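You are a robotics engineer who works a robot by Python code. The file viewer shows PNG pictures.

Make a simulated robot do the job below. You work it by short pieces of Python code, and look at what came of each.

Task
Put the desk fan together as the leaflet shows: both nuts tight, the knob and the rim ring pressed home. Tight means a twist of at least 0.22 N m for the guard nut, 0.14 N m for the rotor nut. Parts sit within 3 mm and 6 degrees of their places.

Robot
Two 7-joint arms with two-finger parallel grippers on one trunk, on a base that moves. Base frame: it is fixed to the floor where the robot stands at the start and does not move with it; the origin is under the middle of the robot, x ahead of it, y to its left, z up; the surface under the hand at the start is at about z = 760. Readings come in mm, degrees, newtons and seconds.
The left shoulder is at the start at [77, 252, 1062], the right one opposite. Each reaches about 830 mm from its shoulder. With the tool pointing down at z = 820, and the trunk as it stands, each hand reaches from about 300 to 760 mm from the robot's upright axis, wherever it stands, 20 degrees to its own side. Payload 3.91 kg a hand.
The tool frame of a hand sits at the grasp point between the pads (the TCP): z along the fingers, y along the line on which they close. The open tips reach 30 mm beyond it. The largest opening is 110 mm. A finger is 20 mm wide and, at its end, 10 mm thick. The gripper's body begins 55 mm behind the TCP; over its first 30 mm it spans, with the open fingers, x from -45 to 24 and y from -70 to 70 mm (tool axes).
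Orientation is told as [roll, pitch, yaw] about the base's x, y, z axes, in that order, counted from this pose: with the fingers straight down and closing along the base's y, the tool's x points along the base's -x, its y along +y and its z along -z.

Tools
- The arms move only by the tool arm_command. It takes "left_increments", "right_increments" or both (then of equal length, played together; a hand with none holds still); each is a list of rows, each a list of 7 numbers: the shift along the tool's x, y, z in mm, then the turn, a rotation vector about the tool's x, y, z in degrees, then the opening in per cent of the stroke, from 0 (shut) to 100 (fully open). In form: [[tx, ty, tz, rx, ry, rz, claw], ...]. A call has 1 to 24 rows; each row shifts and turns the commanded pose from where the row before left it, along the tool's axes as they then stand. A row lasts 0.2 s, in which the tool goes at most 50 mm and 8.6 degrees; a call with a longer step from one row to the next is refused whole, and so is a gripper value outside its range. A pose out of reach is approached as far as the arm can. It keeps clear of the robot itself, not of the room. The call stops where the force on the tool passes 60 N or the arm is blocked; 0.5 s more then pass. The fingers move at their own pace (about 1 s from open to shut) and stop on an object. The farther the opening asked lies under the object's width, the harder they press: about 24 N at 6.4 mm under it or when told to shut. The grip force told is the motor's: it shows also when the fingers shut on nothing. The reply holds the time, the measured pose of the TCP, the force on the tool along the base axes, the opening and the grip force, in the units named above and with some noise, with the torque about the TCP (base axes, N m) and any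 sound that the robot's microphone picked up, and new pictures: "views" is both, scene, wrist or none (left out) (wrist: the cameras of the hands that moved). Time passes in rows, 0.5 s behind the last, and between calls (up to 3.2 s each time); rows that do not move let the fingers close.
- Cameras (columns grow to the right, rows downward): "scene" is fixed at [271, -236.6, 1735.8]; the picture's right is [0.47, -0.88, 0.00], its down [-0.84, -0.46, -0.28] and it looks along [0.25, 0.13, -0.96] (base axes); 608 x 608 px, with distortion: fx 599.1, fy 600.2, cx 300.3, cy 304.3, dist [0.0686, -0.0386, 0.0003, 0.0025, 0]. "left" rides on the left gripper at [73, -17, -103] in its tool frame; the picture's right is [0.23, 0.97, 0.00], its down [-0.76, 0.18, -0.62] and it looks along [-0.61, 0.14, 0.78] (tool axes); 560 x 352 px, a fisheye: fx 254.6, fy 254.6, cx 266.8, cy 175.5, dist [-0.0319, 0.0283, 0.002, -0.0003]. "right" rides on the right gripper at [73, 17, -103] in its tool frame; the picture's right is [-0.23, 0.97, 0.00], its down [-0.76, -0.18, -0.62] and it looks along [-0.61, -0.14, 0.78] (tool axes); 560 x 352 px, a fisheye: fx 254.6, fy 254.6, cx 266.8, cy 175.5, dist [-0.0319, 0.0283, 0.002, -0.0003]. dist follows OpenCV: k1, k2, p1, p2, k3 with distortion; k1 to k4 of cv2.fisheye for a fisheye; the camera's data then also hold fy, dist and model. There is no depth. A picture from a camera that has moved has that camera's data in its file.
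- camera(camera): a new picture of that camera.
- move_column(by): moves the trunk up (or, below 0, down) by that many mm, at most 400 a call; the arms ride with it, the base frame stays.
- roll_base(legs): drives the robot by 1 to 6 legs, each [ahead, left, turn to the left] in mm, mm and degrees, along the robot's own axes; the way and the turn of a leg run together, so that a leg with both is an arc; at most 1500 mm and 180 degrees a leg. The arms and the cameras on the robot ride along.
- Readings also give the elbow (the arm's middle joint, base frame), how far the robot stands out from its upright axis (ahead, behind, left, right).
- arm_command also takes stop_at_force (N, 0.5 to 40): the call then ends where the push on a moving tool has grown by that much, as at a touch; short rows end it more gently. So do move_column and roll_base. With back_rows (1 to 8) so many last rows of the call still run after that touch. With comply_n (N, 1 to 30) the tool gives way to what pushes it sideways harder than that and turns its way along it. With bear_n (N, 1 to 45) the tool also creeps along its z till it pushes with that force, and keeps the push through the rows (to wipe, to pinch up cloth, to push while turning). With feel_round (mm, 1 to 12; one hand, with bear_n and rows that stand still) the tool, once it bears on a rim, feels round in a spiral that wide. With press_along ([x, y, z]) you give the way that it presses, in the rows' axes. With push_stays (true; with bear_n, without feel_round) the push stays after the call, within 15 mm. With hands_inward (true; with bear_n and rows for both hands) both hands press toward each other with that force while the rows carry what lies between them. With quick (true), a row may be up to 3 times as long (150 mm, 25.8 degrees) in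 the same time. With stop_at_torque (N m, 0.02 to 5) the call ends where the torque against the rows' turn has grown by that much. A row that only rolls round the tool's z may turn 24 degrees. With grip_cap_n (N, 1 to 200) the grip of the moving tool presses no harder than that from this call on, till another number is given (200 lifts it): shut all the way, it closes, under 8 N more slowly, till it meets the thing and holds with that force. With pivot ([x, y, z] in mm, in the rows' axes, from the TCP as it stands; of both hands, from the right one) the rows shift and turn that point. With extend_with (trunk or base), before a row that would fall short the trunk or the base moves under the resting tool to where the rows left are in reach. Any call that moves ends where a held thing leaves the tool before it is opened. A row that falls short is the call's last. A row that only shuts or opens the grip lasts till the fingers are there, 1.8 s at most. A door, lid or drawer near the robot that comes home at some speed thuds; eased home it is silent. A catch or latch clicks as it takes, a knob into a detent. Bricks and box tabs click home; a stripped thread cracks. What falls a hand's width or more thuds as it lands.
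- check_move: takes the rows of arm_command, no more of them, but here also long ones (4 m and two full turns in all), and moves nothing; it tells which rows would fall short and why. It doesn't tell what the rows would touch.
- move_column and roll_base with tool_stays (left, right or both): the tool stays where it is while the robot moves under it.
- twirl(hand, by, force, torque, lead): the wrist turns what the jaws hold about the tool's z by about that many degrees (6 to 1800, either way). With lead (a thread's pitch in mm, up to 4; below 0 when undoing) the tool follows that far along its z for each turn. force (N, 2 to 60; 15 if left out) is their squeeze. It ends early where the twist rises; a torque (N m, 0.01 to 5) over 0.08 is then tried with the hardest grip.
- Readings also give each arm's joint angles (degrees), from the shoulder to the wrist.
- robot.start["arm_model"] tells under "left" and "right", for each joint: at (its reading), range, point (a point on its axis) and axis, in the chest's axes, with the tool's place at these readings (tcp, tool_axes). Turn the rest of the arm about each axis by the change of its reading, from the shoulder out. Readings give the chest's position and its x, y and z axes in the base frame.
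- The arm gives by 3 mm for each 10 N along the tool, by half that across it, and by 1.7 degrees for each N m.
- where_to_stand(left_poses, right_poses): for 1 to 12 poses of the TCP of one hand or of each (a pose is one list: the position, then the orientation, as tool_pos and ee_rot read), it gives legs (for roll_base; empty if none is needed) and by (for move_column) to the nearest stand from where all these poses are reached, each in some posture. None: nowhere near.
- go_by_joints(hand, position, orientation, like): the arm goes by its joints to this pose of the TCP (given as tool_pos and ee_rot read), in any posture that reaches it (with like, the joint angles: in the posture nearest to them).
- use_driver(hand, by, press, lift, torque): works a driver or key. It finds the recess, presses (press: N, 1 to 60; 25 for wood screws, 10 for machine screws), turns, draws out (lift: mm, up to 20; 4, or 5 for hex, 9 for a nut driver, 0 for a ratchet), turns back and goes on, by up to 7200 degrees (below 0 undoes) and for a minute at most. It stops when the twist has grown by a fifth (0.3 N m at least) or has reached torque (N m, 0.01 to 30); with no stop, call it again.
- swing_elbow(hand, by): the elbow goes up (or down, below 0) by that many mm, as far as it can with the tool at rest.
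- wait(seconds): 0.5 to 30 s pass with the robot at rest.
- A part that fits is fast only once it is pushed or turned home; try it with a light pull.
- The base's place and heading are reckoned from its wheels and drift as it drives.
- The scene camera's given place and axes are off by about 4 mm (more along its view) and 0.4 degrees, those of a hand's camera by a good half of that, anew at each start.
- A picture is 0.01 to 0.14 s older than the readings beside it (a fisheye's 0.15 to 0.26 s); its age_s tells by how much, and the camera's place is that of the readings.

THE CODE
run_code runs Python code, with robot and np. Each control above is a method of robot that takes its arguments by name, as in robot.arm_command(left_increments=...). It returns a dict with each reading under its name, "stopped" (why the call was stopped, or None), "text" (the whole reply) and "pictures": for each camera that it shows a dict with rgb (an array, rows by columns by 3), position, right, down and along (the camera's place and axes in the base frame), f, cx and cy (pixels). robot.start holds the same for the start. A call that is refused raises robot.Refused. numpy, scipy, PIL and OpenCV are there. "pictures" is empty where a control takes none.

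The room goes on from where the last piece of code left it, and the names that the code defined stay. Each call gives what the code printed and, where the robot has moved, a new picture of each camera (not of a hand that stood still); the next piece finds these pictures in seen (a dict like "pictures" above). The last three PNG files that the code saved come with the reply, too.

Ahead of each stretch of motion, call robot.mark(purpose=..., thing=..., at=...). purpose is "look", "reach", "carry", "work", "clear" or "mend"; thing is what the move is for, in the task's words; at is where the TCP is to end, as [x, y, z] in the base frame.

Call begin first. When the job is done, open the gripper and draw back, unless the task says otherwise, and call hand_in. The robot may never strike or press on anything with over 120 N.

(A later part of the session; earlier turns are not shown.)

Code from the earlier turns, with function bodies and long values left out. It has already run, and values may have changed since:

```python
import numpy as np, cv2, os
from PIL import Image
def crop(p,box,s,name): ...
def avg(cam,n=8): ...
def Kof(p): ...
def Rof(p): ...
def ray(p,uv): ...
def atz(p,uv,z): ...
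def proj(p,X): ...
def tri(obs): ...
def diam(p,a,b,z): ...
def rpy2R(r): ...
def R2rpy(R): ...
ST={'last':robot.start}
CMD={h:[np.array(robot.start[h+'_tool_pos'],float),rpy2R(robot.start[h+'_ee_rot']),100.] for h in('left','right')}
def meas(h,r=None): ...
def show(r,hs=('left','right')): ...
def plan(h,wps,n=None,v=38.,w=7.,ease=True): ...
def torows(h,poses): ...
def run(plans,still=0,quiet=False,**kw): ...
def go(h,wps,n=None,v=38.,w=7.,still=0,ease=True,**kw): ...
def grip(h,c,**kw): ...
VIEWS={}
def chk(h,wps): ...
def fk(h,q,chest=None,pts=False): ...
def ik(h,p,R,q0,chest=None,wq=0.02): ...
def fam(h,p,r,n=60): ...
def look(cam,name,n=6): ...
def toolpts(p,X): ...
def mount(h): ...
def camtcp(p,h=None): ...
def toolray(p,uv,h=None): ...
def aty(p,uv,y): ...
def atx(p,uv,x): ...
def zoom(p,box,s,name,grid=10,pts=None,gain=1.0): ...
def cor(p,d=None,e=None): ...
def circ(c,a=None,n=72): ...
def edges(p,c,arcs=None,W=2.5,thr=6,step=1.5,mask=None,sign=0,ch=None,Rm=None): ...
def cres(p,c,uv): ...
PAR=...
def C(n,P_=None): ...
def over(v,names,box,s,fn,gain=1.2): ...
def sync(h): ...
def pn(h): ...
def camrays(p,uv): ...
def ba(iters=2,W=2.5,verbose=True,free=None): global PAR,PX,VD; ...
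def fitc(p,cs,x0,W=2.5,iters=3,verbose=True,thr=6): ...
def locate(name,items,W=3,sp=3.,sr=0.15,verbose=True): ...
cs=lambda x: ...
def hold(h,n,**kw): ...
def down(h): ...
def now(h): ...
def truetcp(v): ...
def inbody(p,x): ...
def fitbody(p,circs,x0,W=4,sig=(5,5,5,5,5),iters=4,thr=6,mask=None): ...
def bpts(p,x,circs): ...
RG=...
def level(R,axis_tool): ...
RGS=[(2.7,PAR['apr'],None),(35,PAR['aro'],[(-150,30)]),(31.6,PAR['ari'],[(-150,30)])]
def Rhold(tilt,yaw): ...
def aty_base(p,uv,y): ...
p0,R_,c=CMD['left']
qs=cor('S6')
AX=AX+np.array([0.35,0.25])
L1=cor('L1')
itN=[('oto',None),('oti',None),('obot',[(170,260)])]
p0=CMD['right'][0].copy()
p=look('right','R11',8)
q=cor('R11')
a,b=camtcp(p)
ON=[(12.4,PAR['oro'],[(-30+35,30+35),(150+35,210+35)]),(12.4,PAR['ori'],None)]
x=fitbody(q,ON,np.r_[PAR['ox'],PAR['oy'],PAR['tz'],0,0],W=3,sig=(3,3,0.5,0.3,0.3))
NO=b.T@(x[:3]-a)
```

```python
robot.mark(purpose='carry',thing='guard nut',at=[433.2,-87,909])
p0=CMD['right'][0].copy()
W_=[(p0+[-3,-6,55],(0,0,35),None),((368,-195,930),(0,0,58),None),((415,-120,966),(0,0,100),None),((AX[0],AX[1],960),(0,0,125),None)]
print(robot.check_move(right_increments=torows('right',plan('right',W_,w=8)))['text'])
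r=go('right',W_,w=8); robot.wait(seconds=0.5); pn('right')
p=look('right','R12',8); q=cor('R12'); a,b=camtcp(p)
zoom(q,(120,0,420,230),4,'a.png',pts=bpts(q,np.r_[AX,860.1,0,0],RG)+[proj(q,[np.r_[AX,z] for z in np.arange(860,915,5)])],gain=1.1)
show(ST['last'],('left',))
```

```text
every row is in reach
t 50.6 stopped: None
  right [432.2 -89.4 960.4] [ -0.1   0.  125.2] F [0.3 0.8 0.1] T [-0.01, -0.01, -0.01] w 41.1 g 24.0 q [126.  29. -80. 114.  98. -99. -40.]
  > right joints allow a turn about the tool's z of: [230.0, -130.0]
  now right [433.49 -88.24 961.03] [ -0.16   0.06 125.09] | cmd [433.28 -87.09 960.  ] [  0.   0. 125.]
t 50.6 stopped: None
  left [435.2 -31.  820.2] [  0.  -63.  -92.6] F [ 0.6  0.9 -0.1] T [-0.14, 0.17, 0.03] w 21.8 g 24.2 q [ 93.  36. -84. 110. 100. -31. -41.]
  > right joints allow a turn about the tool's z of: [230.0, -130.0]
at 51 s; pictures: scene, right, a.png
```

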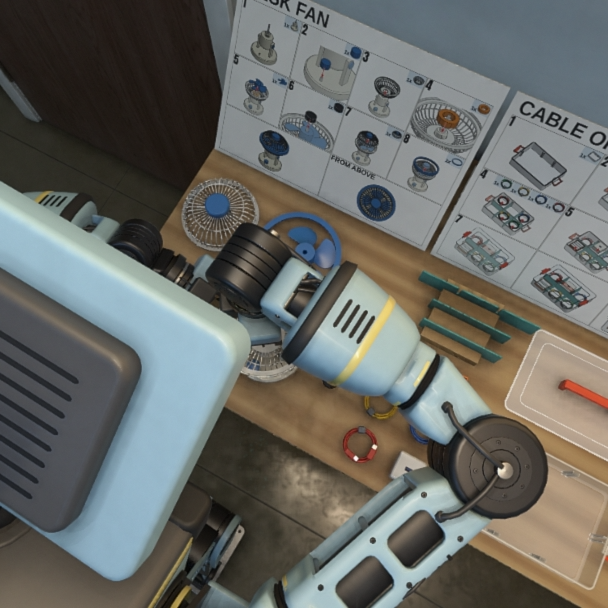

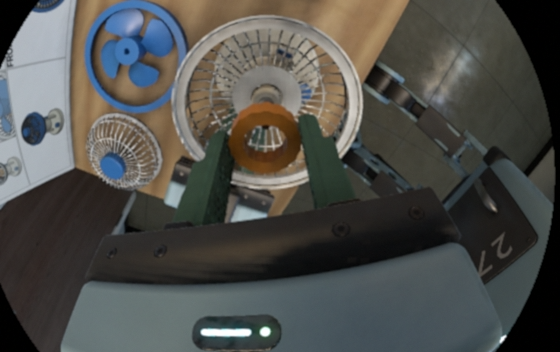

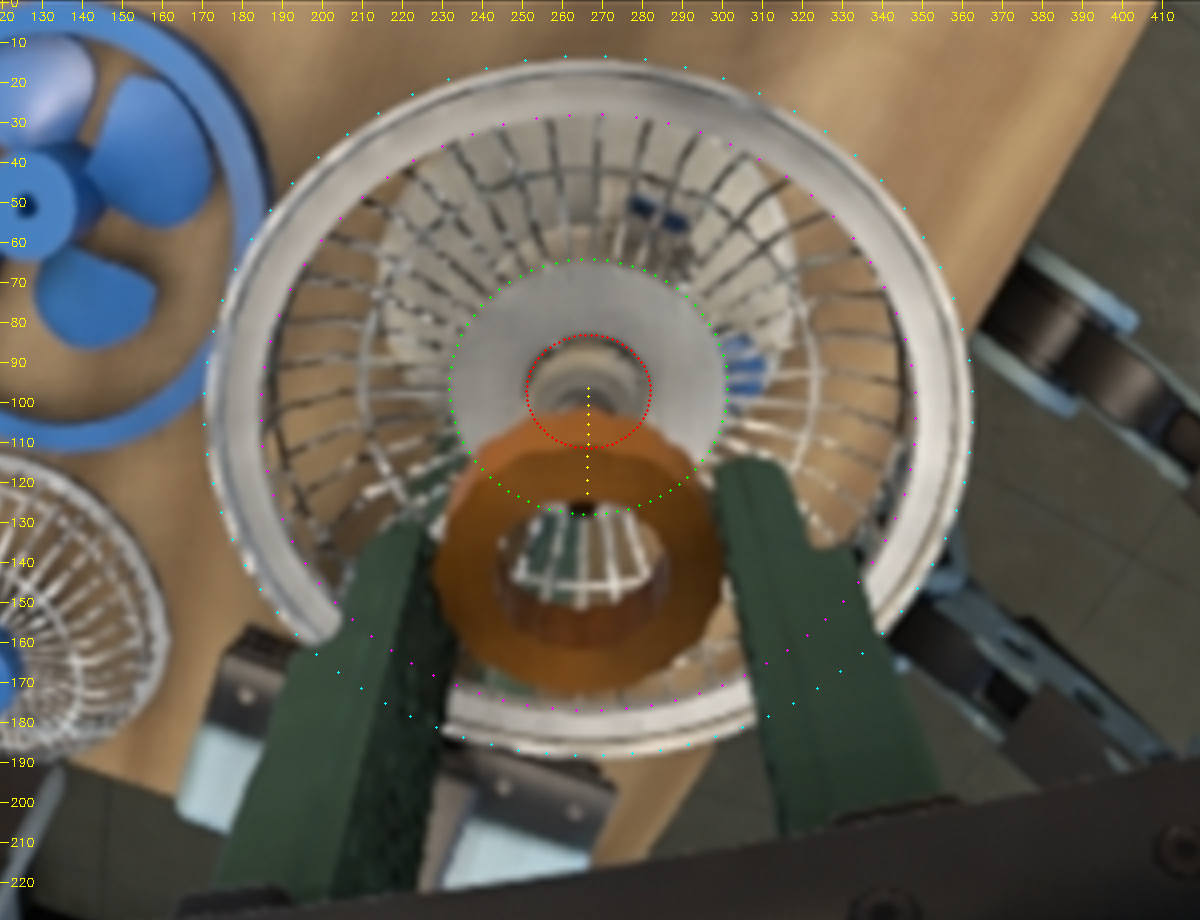

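```python
def inhand(p,x):
    a,b=camtcp(p); return b.T@(np.array(x[:3])-a)
RGR=[(2.7,PAR['apr'],[(200,410)]),(31.6,PAR['ari'],[(180,430)]),(35,PAR['aro'],[(200,250),(0,50),(110,140)])]
x=fitbody(q,RGR,np.r_[AX,860.1,0,0],W=3,sig=(3,3,1,0.3,0.3)); print('guard - tcp',x[:3]-a)
dxy=x[:2]+[0.35,0.45]-a[:2]-(b@NO)[:2]; print(dxy)
p0=CMD['right'][0].copy()
r=go('right',[(p0+np.r_[dxy*0.7,-45],None,None)],n=6); robot.wait(seconds=0.5); pn('right')
p=look('right','R13',8); q=cor('R13'); a,b=camtcp(p)
x=fitbody(q,RGR,np.r_[AX,860.1,0,0],W=3,sig=(3,3,1,0.3,0.3)); print('guard - tcp',x[:3]-a)
zoom(q,(200,60,330,190),8,'a.png',pts=bpts(q,x,RG[:2])+[proj(q,[np.r_[x[:2],z] for z in np.arange(860,915,5)])],gain=1.3)
```

```text
body [433.2  -86.58 860.26   0.21   0.13] sd [0.1  0.12 0.22 0.24 0.23] [(73, 0.36, 0.08), (204, 0.3, -0.29), (138, 0.24, 0.19)]
guard - tcp [  -1.28    1.91 -100.69]
[-1.22  2.37]
t 52.5 stopped: None
  right [433.2 -86.9 913.5] [ -0.3   0.  125.2] F [-0.2 -0.8  0.8] T [-0.02, -0.03, 0.02] w 41.1 g 24.1 q [122.  30. -83. 115.  92. -96. -39.]
  > right joints allow a turn about the tool's z of: [210.0, -130.0]
  now right [432.89 -85.78 914.3 ] [ -0.22   0.08 125.11] | cmd [432.42 -85.43 915.  ] [  0.   0. 125.]
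body [432.46 -86.05 859.53   0.31   0.29] sd [0.09 0.11 0.16 0.23 0.22] [(77, 0.44, 0.08), (256, 0.3, -0.47), (132, 0.22, 0.31)]
guard - tcp [  0.19   0.02 -54.87]
at 53 s; pictures: scene, right, a.png
```

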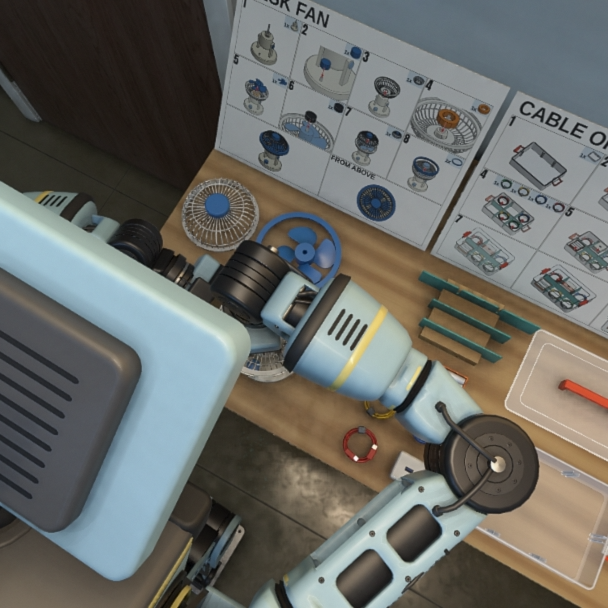

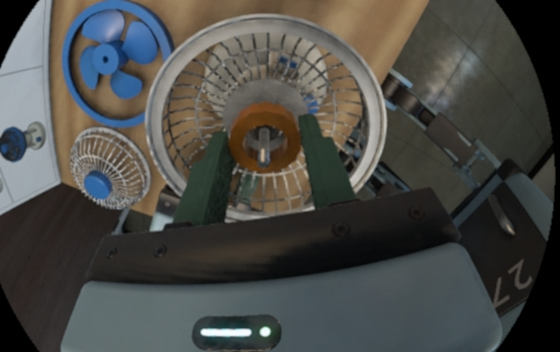

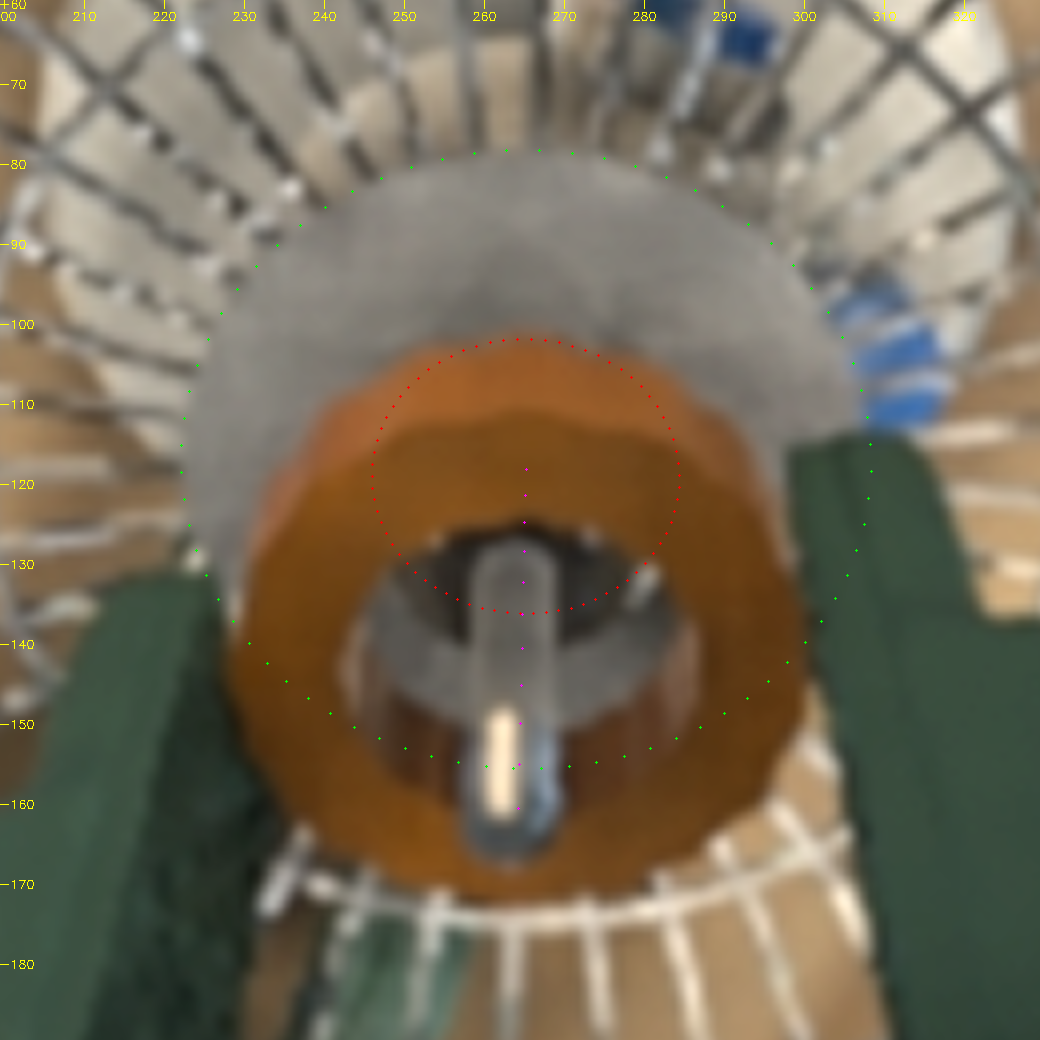

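```python
p0=CMD['right'][0].copy(); print(p0)
r=go('right',[(p0+[0.55,0.4,-3],None,None),(p0+[0.55,0.4,-19],None,None)],n=10,ease=False,stop_at_force=4); pn('right'); show(r,('left',))
p=look('right','R14',8); q=cor('R14'); a,b=camtcp(p)
x=fitbody(q,RGR,np.r_[AX,860.1,0,0],W=3,sig=(3,3,2,0.3,0.3)); print('guard - tcp',x[:3]-a)
zoom(q,(200,60,330,190),8,'a.png',pts=bpts(q,x,RG[:2]),gain=1.3)
```

```text
[432.42 -85.43 915.  ]
t 55.3 stopped: stopped in row 9 (right hand): the force on the tool changed by as much as was asked; the commanded pose now lies on the row's line, as far along as the tool got
  right [432.  -86.6 901.5] [ -0.2   0.  125.2] F [0.4 0.2 1.3] T [0.0, 0.05, 0.0] w 41.1 g 23.7 q [120.  30. -84. 116.  91. -95. -39.]
  > right joints allow a turn about the tool's z of: [210.0, -130.0]
  > stopped in row 9 (right hand): the force on the tool changed by as much as was asked; the commanded pose now lies on the row's line, as far along as the tool got
  now right [432.9  -85.62 902.14] [ -0.18   0.04 125.05] | cmd [432.9  -85.62 902.14] [ -0.18   0.04 125.05]
t 55.3 stopped: stopped in row 9 (right hand): the force on the tool changed by as much as was asked; the commanded pose now lies on the row's line, as far along as the tool got
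  left [434.8 -31.3 819.5] [ -0.3 -62.9 -92.6] F [ 1.8 -1.2  0.4] T [0.09, -0.02, 0.18] w 21.8 g 24.3 q [ 93.  36. -84. 110. 100. -31. -41.]
  > right joints allow a turn about the tool's z of: [210.0, -130.0]
  > stopped in row 9 (right hand): the force on the tool changed by as much as was asked; the commanded pose now lies on the row's line, as far along as the tool got
body [433.09 -86.06 858.91   0.28   0.24] sd [0.08 0.11 0.15 0.22 0.21] [(67, 0.65, 0.02), (265, 0.37, -0.51), (139, 0.26, 0.3)]
guard - tcp [ -0.4   -0.01 -43.17]
at 55 s; pictures: scene, right, a.png
```

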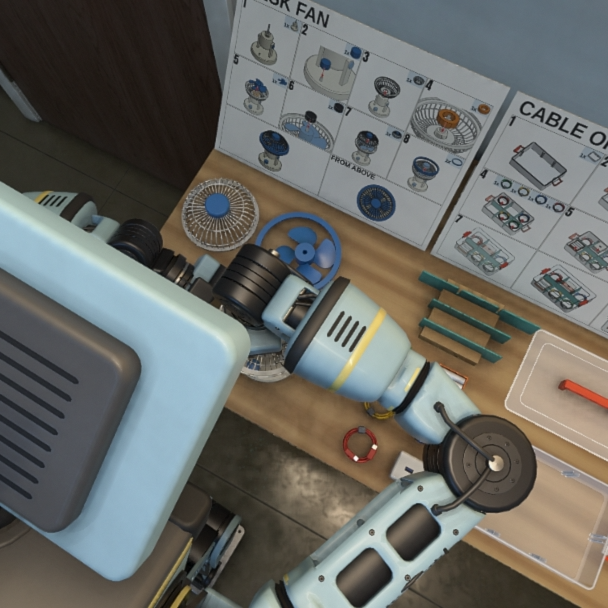

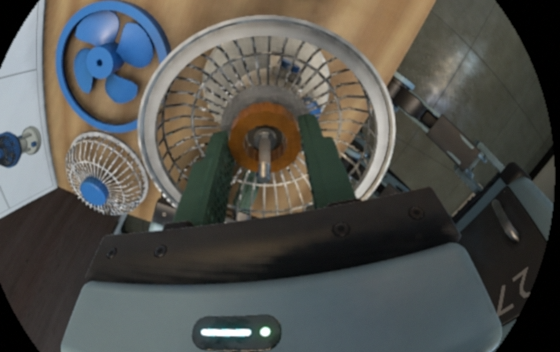

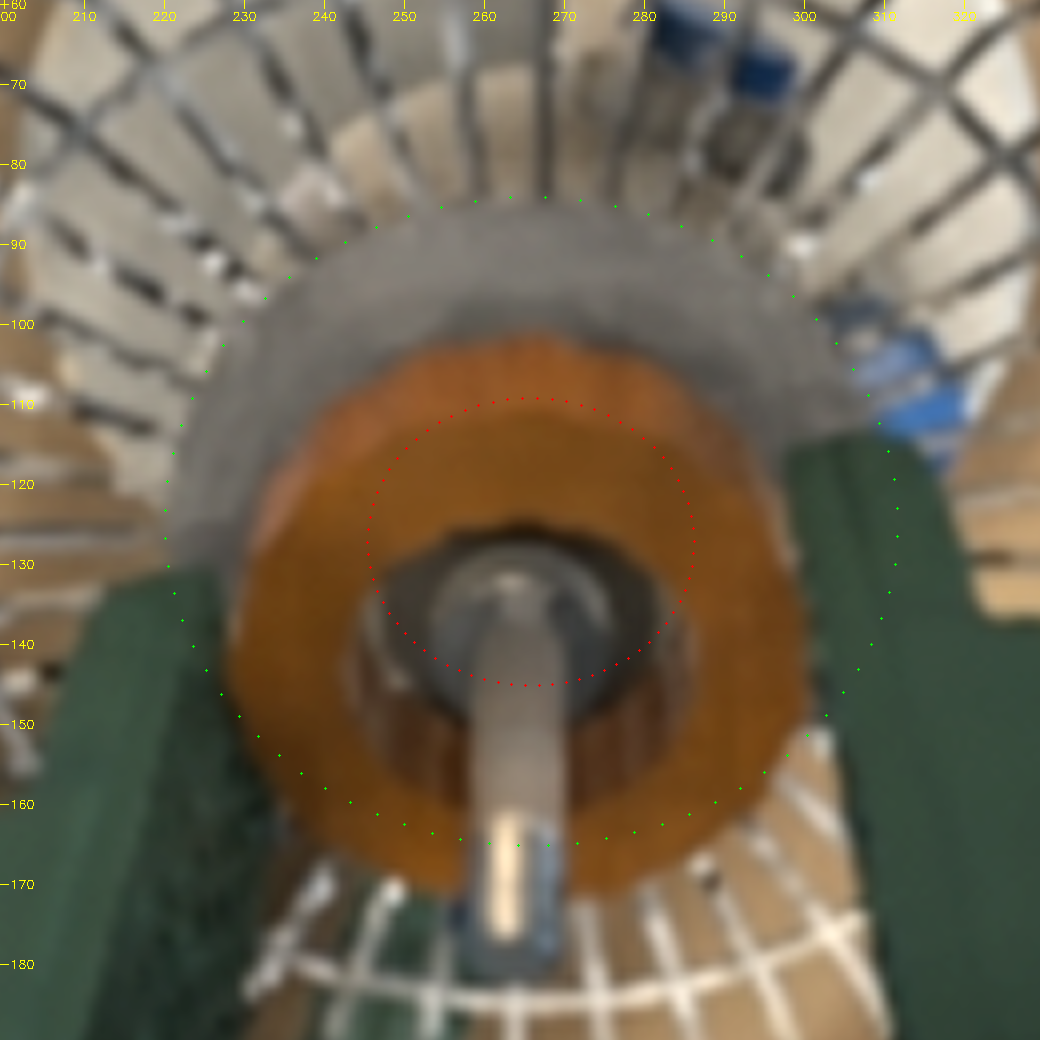

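```python
robot.mark(purpose='work',thing='guard nut',at=[433,-86,895.5])
def roll(h,degs,claw,dz=0.,**kw):
    rows=[[0,0,dz*d/sum(degs) if sum(degs) else 0,0,0,float(d),claw] for d in degs]
    r=robot.arm_command(**{h+'_increments':rows},**kw); show(r,(h,)); sync(h); CMD[h][2]=claw; pn(h); return r
def gz(name,arcs=None):
    p=look('right',name,8); q=cor(name); a,b=camtcp(p); y=R2rpy(b)[2]
    G=[(2.7,PAR['apr'],[(y+95,y+265)]),(31.6,PAR['ari'],[(y+60,y+300)]),(35,PAR['aro'],[(y+75,y+125),(y+235,y+285)])]
    x=fitbody(q,G,np.r_[AX,859.3,0,0],W=3,sig=(3,3,2,0.3,0.3)); print('guard - tcp',x[:3]-a); return q,x
r=roll('right',[12,20,23,23,23,23,23,23,20,10],0,bear_n=4,stop_at_torque=0.15); show(r,('left',))
q,x=gz('R15'); zoom(q,(200,60,330,190),8,'a.png',pts=bpts(q,x,RG[:2]),gain=1.3)
```

```text
t 58.2 stopped: None
  right [433.  -87.3 901.9] [ -0.1  -0.2 -75.1] F [ 1.3 -2.6  2. ] T [-0.01, 0.02, 0.05] w 41.1 g 23.1 q [ 116.   29.  -79.  115.   88. -100.  161.]
  > right joints allow a turn about the tool's z of: [10.0, -330.0]
  now right [433.52 -85.5  901.9 ] [ -0.09  -0.16 -75.12] | cmd [433.52 -85.5  901.9 ] [ -0.09  -0.16 -75.12]
t 58.2 stopped: None
  left [434.8 -31.3 819.5] [ -0.3 -62.9 -92.6] F [-0.2 -0.4  0.8] T [0.09, -0.03, -0.11] w 21.8 g 23.7 q [ 93.  36. -84. 110. 100. -31. -41.]
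  > right joints allow a turn about the tool's z of: [10.0, -330.0]
body [433.   -86.33 859.14  -0.48  -0.23] sd [0.07 0.11 0.15 0.21 0.21] [(68, 0.49, 0.09), (272, 0.31, -0.54), (140, 0.19, 0.25)]
guard - tcp [ -0.73  -1.24 -42.05]
at 58 s; pictures: scene, right, a.png
```

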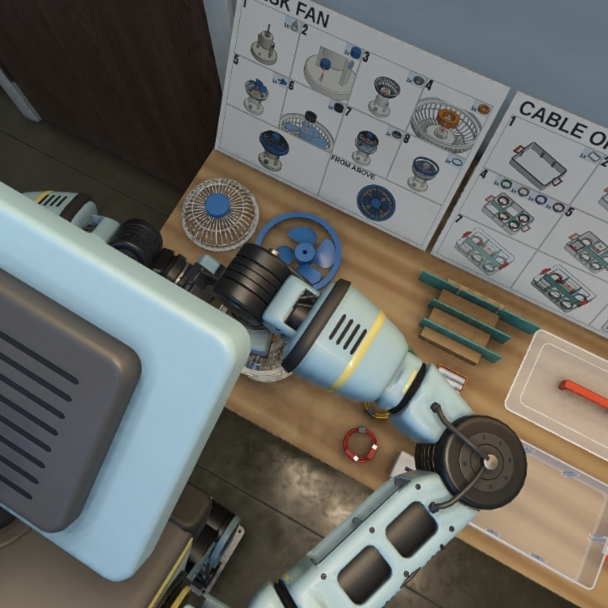

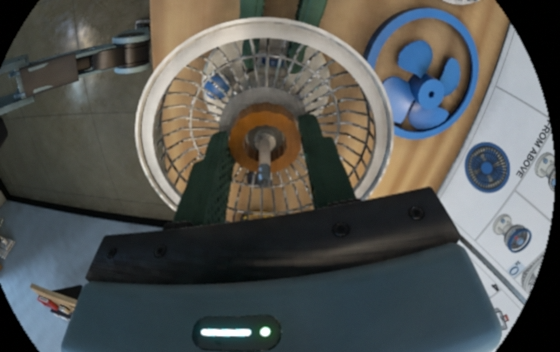

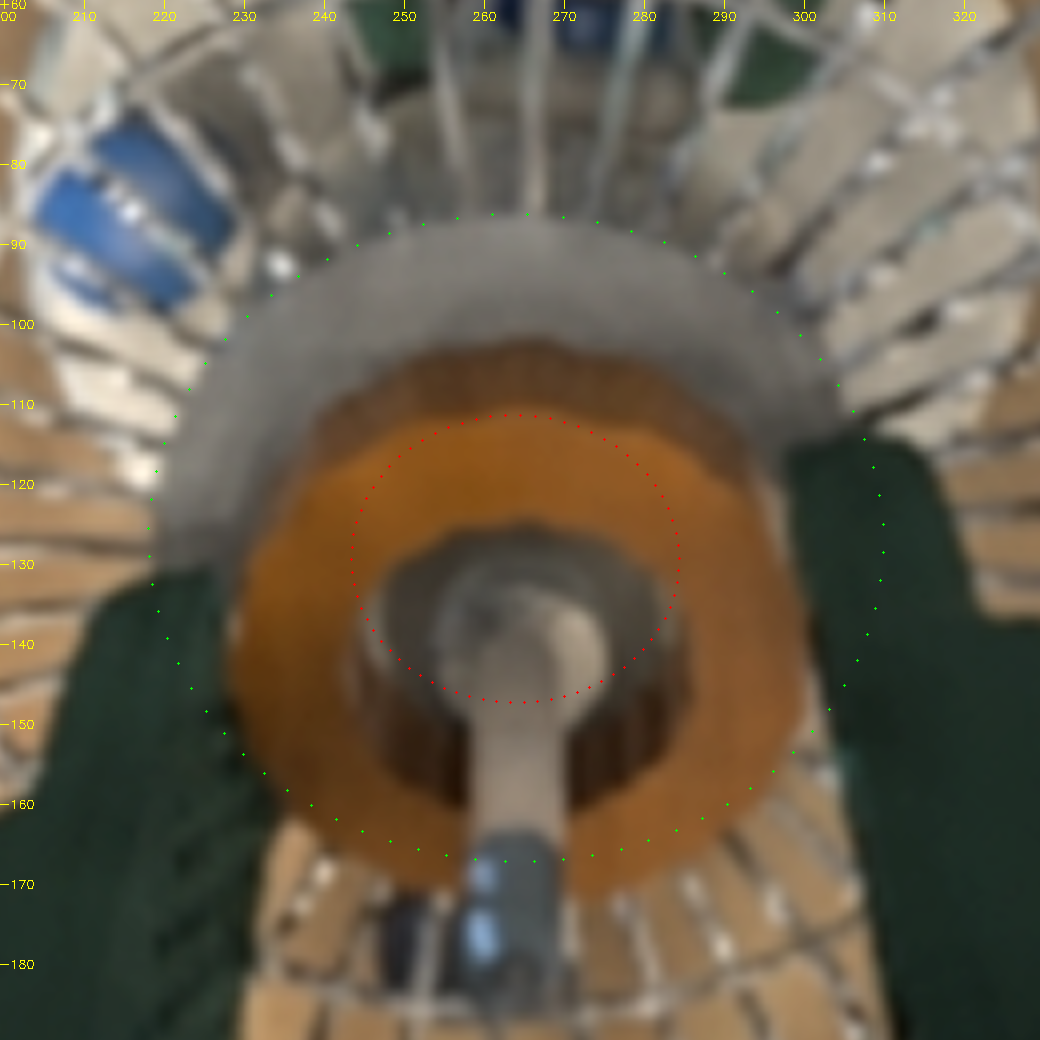

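```python
r=robot.twirl(hand='right',by=540,force=15,torque=0.32,lead=2.0); show(r); sync('right'); CMD['right'][2]=r['right_gripper_width']/1.1; pn('right')
q,x=gz('R16'); a,b=camtcp(VIEWS['R16']); y=R2rpy(b)[2]
ONy=lambda y:[(12.4,PAR['oro'],[(y-30,y+30),(y+150,y+210)]),(12.4,PAR['ori'],[(y+25,y+335)])]
xn=fitbody(q,ONy(y),np.r_[x[:2],x[2]+7,0,0],W=3,sig=(0.5,0.5,3,0.3,0.3)); print('nut above plate',xn[2]-x[2]-2.7)
zoom(q,(200,60,330,190),8,'a.png',pts=bpts(q,x,RG[:2])+bpts(q,xn,ON),gain=1.3)
```

```text
t 103.4 stopped: None
  left [437.2 -32.5 819.4] [ -0.1 -62.8 -92.4] F [2.3 0.5 0.8] T [-0.09, 0.18, 0.16] w 21.8 g 24.1 q [ 93.  36. -84. 110. 100. -31. -40.]
  right [433.9 -86.6 898.7] [  0.2   0.5 104.4] F [0.8 0.1 0. ] T [-0.01, 0.0, -0.01] w 62.2 g 0.1 q [ 105.   26.  -68.  115.   82. -110.  -20.]
  > fingers rolled: 540.0
  > strokes: 5
  now right [434.44 -86.02 899.38] [  0.2    0.47 104.3 ] | cmd [434.44 -86.02 899.38] [  0.2    0.47 104.3 ]
body [434.06 -86.79 859.73   0.37   0.15] sd [0.07 0.12 0.14 0.22 0.2 ] [(63, 0.6, 0.06), (243, 0.41, -0.46), (132, 0.28, 0.24)]
guard - tcp [ -0.62   0.06 -39.63]
body [434.67 -86.53 865.49  -0.11  -0.06] sd [0.12 0.3  0.47 0.27 0.29] [(30, 0.51, 0.35), (59, 0.51, -0.3)]
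nut above plate 3.0540948841880207
at 103 s; pictures: scene, right, a.png
```

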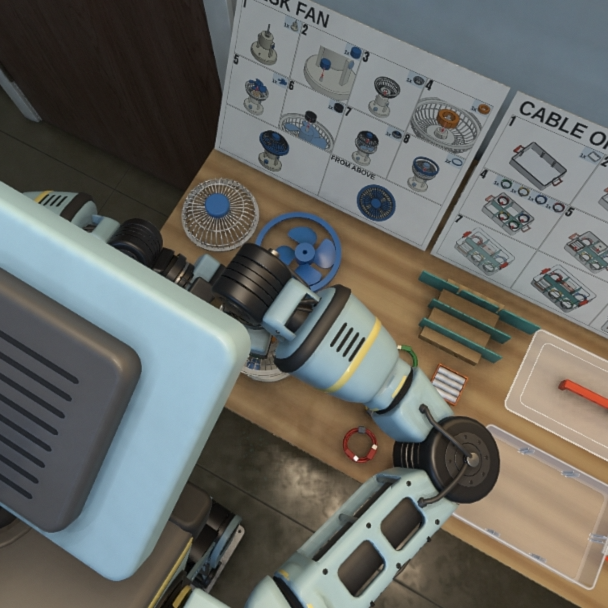

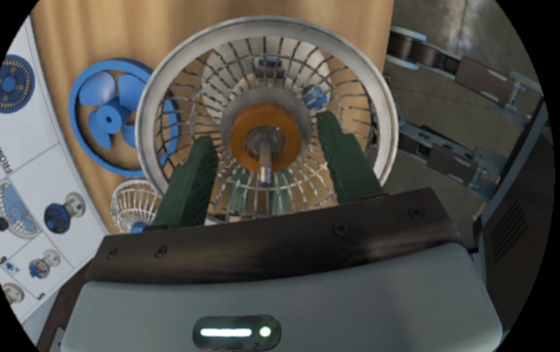

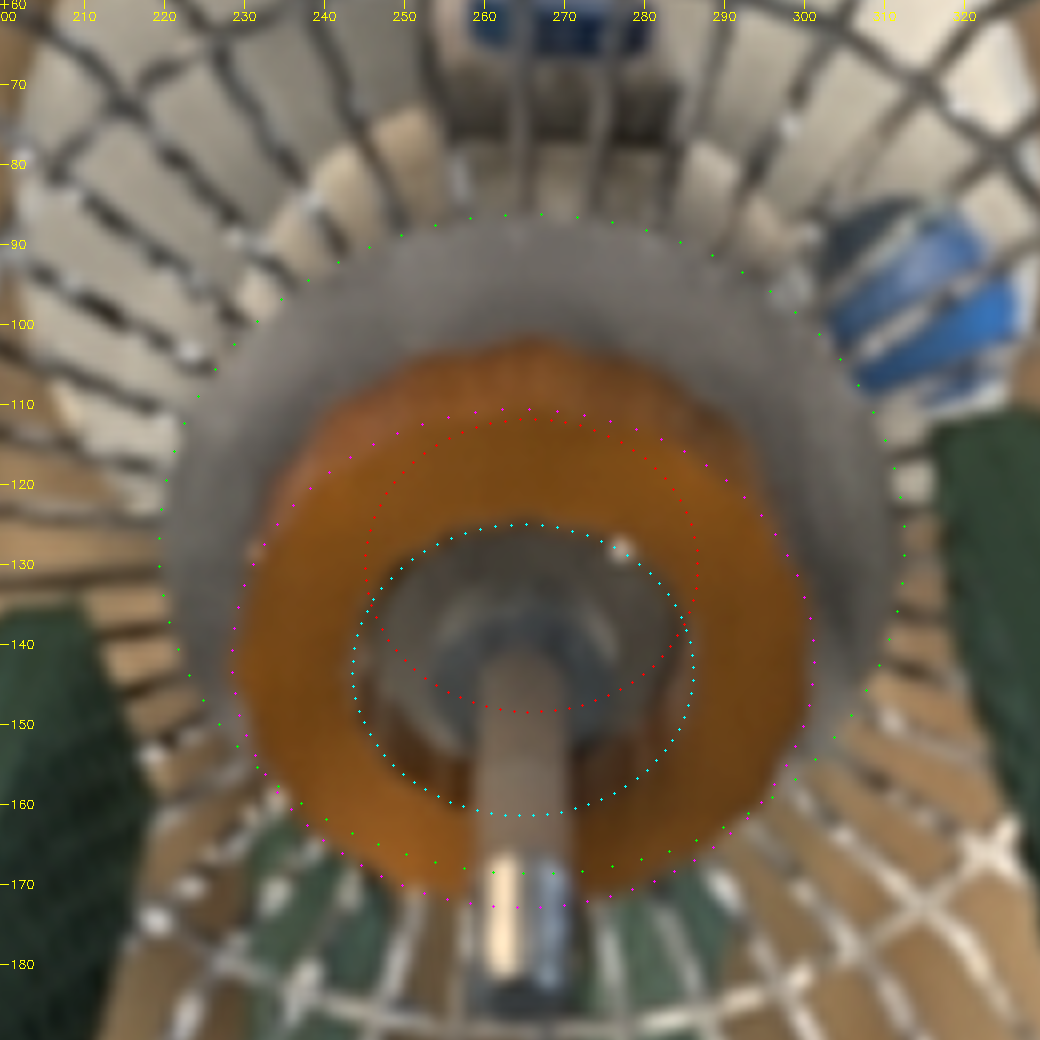

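```python
r=robot.twirl(hand='right',by=900,force=15,torque=0.32,lead=2.0); show(r); sync('right'); CMD['right'][2]=r['right_gripper_width']/1.1; pn('right')
q,x=gz('R17'); a,b=camtcp(VIEWS['R17']); y=R2rpy(b)[2]
xn=fitbody(q,ONy(y),np.r_[x[:2],x[2]+3,0,0],W=3,sig=(0.5,0.5,3,0.3,0.3)); print('nut above plate',xn[2]-x[2]-2.7)
zoom(q,(200,60,330,190),8,'a.png',pts=bpts(q,x,RG[:2])+bpts(q,xn,ON),gain=1.3)
```

```text
t 137.6 stopped: the twist at the wrist rose to the torque asked for
  left [435.1 -31.  820.1] [ -0.2 -63.  -92.4] F [-1.4 -0.9 -0.1] T [0.01, 0.02, 0.08] w 21.8 g 24.4 q [ 93.  36. -84. 110. 100. -31. -40.]
  right [432.5 -86.7 896.4] [ 0.   0.5 96.7] F [-0.2  0.  -0.3] T [-0.01, 0.0, 0.03] w 63.1 g 0.0 q [ 105.   26.  -68.  115.   82. -110.  -12.]
  > fingers rolled: 354.0
  > strokes: 5
  > stopped: the twist at the wrist rose to the torque asked for
  now right [433.14 -86.05 896.65] [-0.04  0.54 96.71] | cmd [433.14 -86.05 896.65] [-0.04  0.54 96.71]
body [433.22 -86.39 859.02   0.44   0.02] sd [0.06 0.12 0.14 0.22 0.2 ] [(61, 0.67, 0.07), (241, 0.34, -0.48), (131, 0.19, 0.24)]
guard - tcp [ -0.26   0.42 -37.19]
body [433.42 -86.07 862.94  -0.17  -0.13] sd [0.13 0.29 0.48 0.27 0.29] [(31, 0.47, 0.19), (52, 0.78, -0.08)]
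nut above plate 1.2155721646121718
at 138 s; pictures: scene, right, a.png
```

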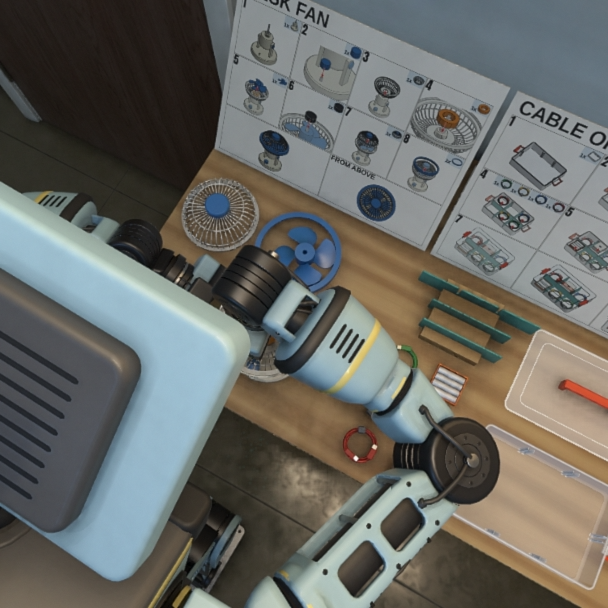

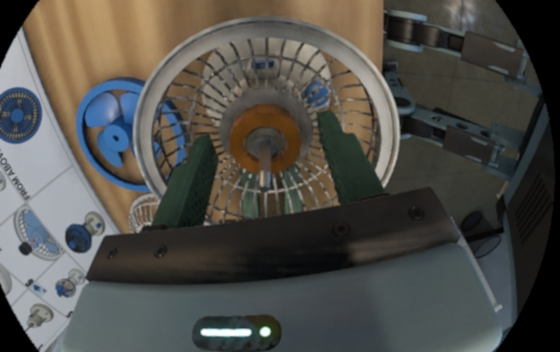

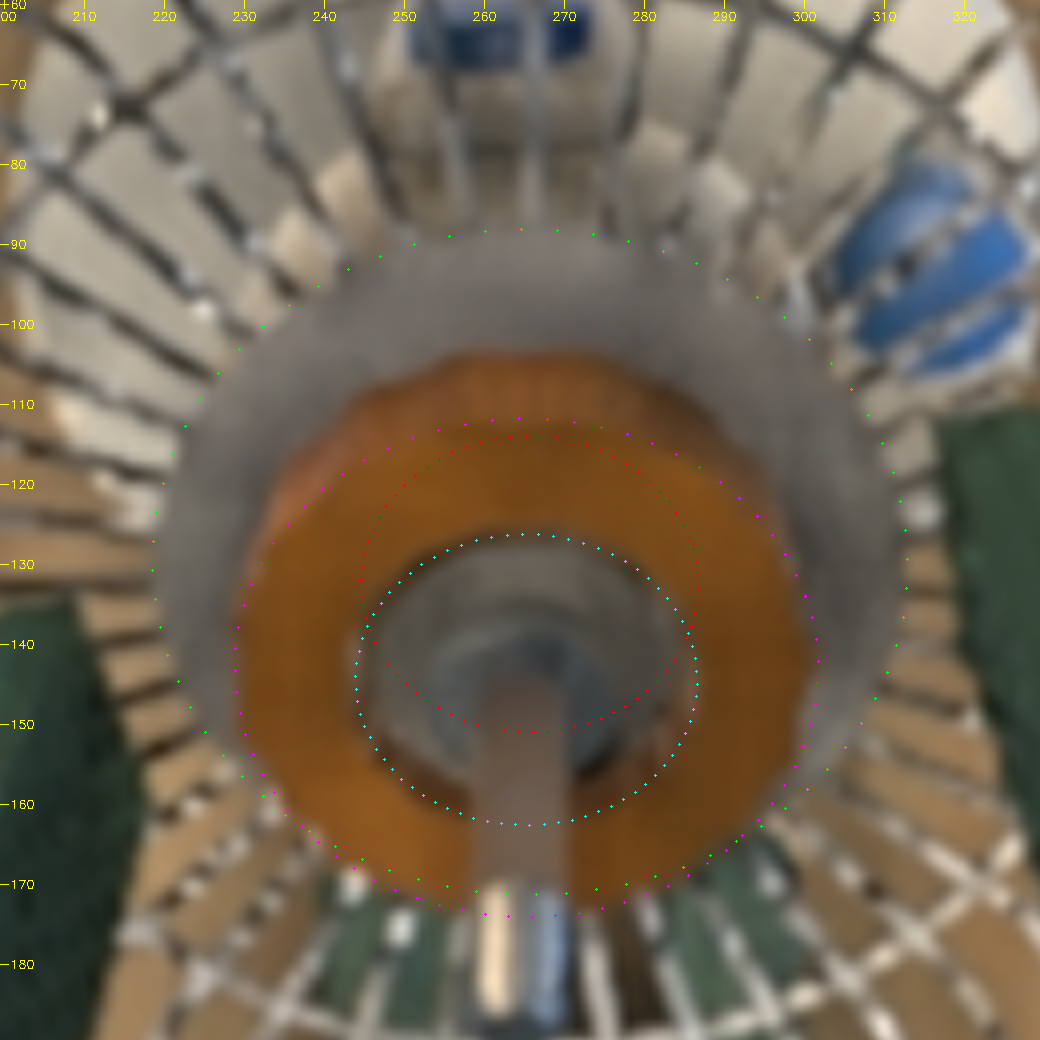

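```python
def rect(p,c,z,half=60,s=7):
    g=(np.arange(2*half*s)+0.5)/s-half; X,Y=np.meshgrid(g,g)   # picture: up = +x, left = +y
    W=np.c_[c[0]-Y.ravel(),c[1]-X.ravel(),np.full(X.size,z)]; uv=proj(p,W).astype(np.float32)
    return cv2.remap(p['rgb'],uv[:,0].reshape(X.shape),uv[:,1].reshape(X.shape),cv2.INTER_CUBIC)
HC=np.array([PAR['hx'],PAR['hy']])
a=rect(cor('S0'),HC,778,s=5); b=rect(cor('R12'),HC,778,s=5); c=rect(cor('R3'),HC,778,s=5); d=rect(cor('R15'),HC,778,s=5)
Image.fromarray(np.clip(np.vstack([np.hstack([a,b]),np.hstack([c,d])])*1.3,0,255).astype(np.uint8)).save('a.png')
zoom(VIEWS['R3'],(360,60,510,190),8,'b.png',gain=1.4)
zoom(VIEWS['L9'],(390,90,555,185),7,'c.png',gain=1.4)
```

```text
at 138 s; pictures: a.png, b.png, c.png
```

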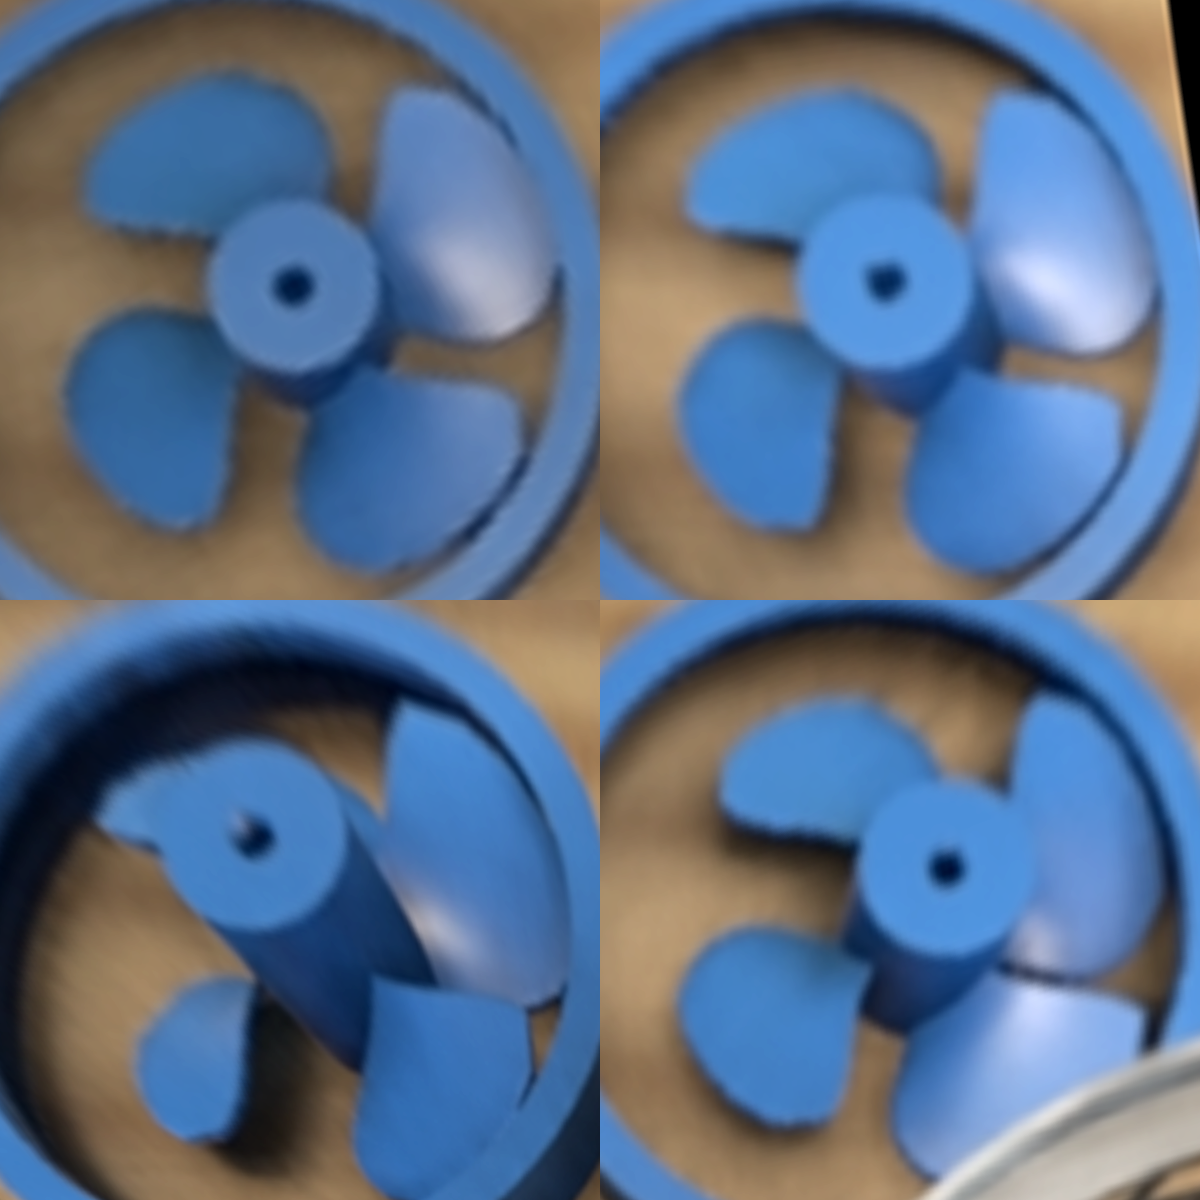

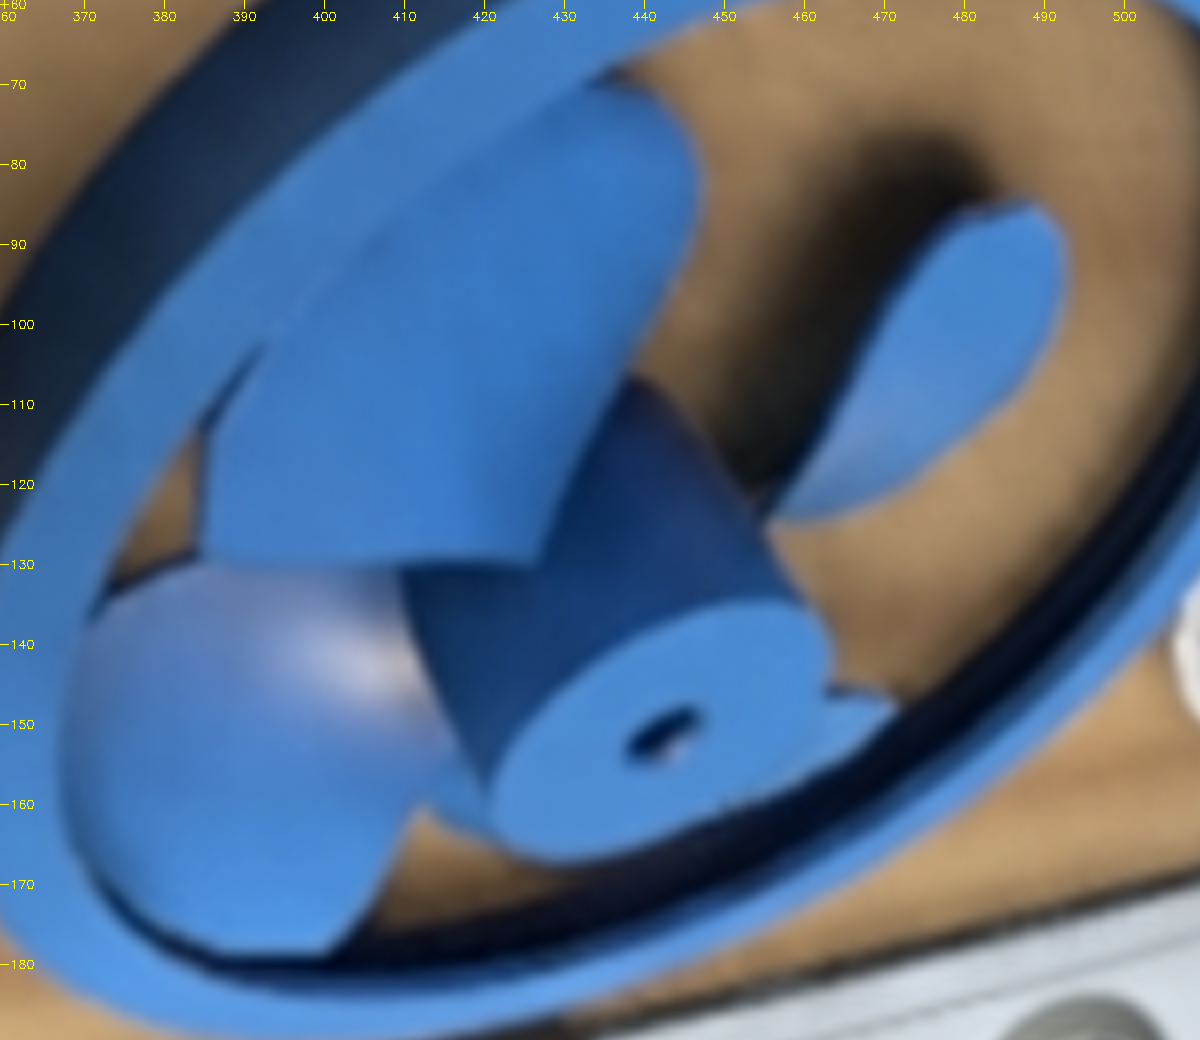

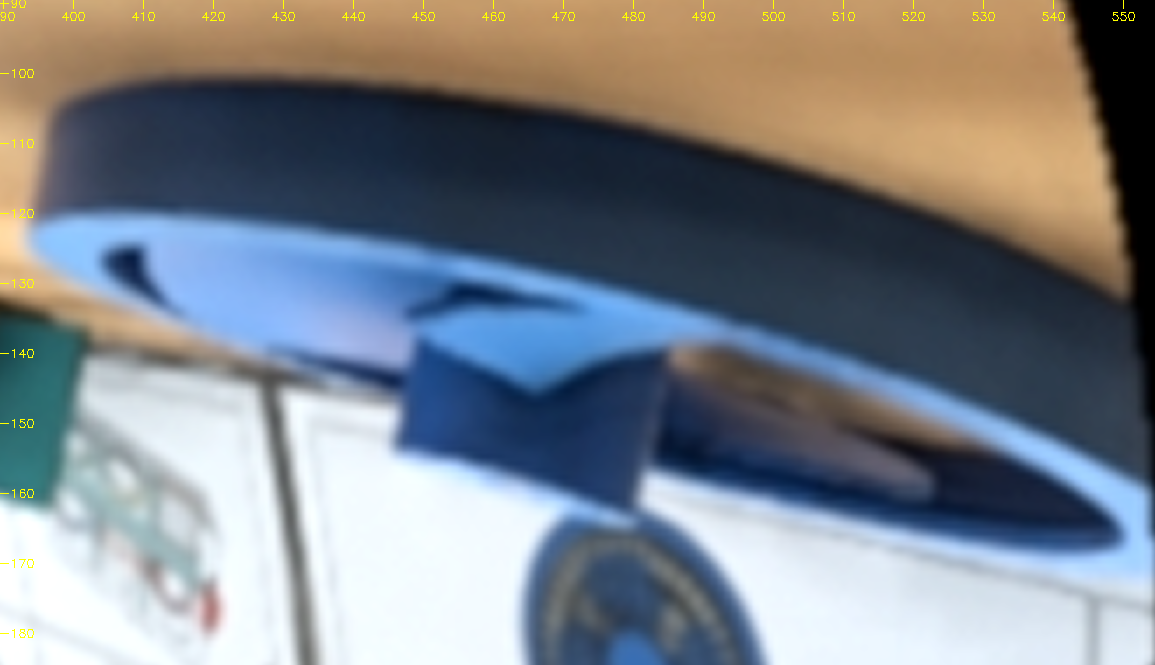

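```python
def atcyl(p,uv,c,r):
    d=ray(p,uv)[0]; o=np.array(p['position']); A=d[:2]@d[:2]; B=2*d[:2]@(o[:2]-c); Cc=(o[:2]-c)@(o[:2]-c)-r*r; t=(-B-np.sqrt(B*B-4*A*Cc))/(2*A); return o+t*d
print('blade root top',atcyl(cor('R3'),(426.8,130),HC,17),atcyl(cor('L9'),(466.3,145.7),HC,17))
robot.mark(purpose='clear',thing='guard nut',at=[435,-86,950])
sync('right'); p0=CMD['right'][0].copy()
W_=[(p0+[0,0,45],None,54),((475,-81,962),(0,0,80),50),((570,-67,925),(0,0,55),45),((HC[0],HC[1],842),(0,0,40),43)]
pl=plan('right',W_); print(len(pl)); print(robot.check_move(right_increments=torows('right',pl))['text'])
for P_,R_,c in pl: print(np.round(P_),end=' ')
```

```text
blade root top [589.98 -75.4  775.57] [587.76 -54.25 775.57]
12
every row is in reach
[433. -86. 908.] [433. -86. 937.] [439. -85. 951.] [458. -83. 960.] [480. -80. 962.] [505. -77. 957.] [534. -72. 947.] [560. -68. 933.] [578. -66. 915.] [592. -64. 883.] [600. -64. 853.] [602. -63. 842.]
at 138 s; pictures: scene
```

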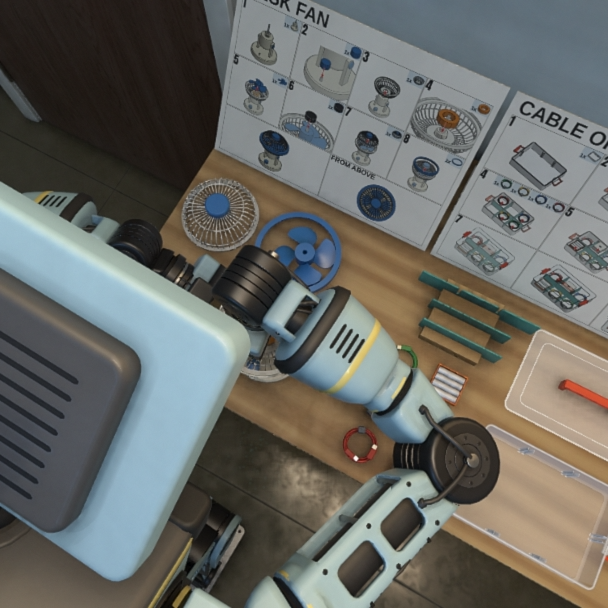

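```python
robot.mark(purpose='reach',thing='rotor',at=[602,-63.4,807.5])
W_=[(p0+[0,0,45],None,54),((475,-81,962),(0,0,86),50),((570,-67,925),(0,0,70),45),((HC[0],HC[1],840),(0,0,60),43)]
r=go('right',W_); robot.wait(seconds=0.5); pn('right'); show(r,('left',))
p=look('right','R18',10); t=locate('R18',[('hub',[(150,330)]),('gto',[(130,350)]),('gti',[(140,340)])],W=4); q=cor('R18')
over('R18',['hub','gto','gti'],(130,0,400,220),4,'a.png')
Image.fromarray(np.clip(rect(q,HC,785.9,half=20,s=20)*1.5,0,255).astype(np.uint8)).save('b.png')
s=look('scene','S7',10); zoom(s,(225,290,315,380),9,'c.png',gain=1.2)
```

```text
t 140.0 stopped: None
  right [602.1 -66.9 841.3] [-0.1 -0.1 60.2] F [-0.1 -0.1  0.5] T [0.0, -0.01, -0.03] w 47.5 g 0.1 q [116.  14. -86.  70.  84. -90.  -4.]
  > right joints allow a turn about the tool's z of: [180.0, -160.0]
  now right [602.47 -64.36 841.55] [-0.06 -0.13 60.11] | cmd [602.06 -63.43 840.  ] [ 0.  0. 60.]
t 140.0 stopped: None
  left [435.3 -30.9 820.1] [ -0.2 -63.  -92.5] F [ 1.3  0.5 -0.3] T [0.02, 0.13, 0.07] w 21.8 g 23.8 q [ 94.  36. -84. 110. 100. -31. -40.]
  > right joints allow a turn about the tool's z of: [180.0, -160.0]
R18 shift [-0.08 -1.87  0.59] rot [-0.03 -0.01 -0.  ] tcp [602.48 -65.15 841.67] vs cam [602.54 -63.23 841.1 ] vs read [602.1 -66.9 841.3] cost 4.4
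at 140 s; pictures: scene, right, a.png, b.png, c.png
```

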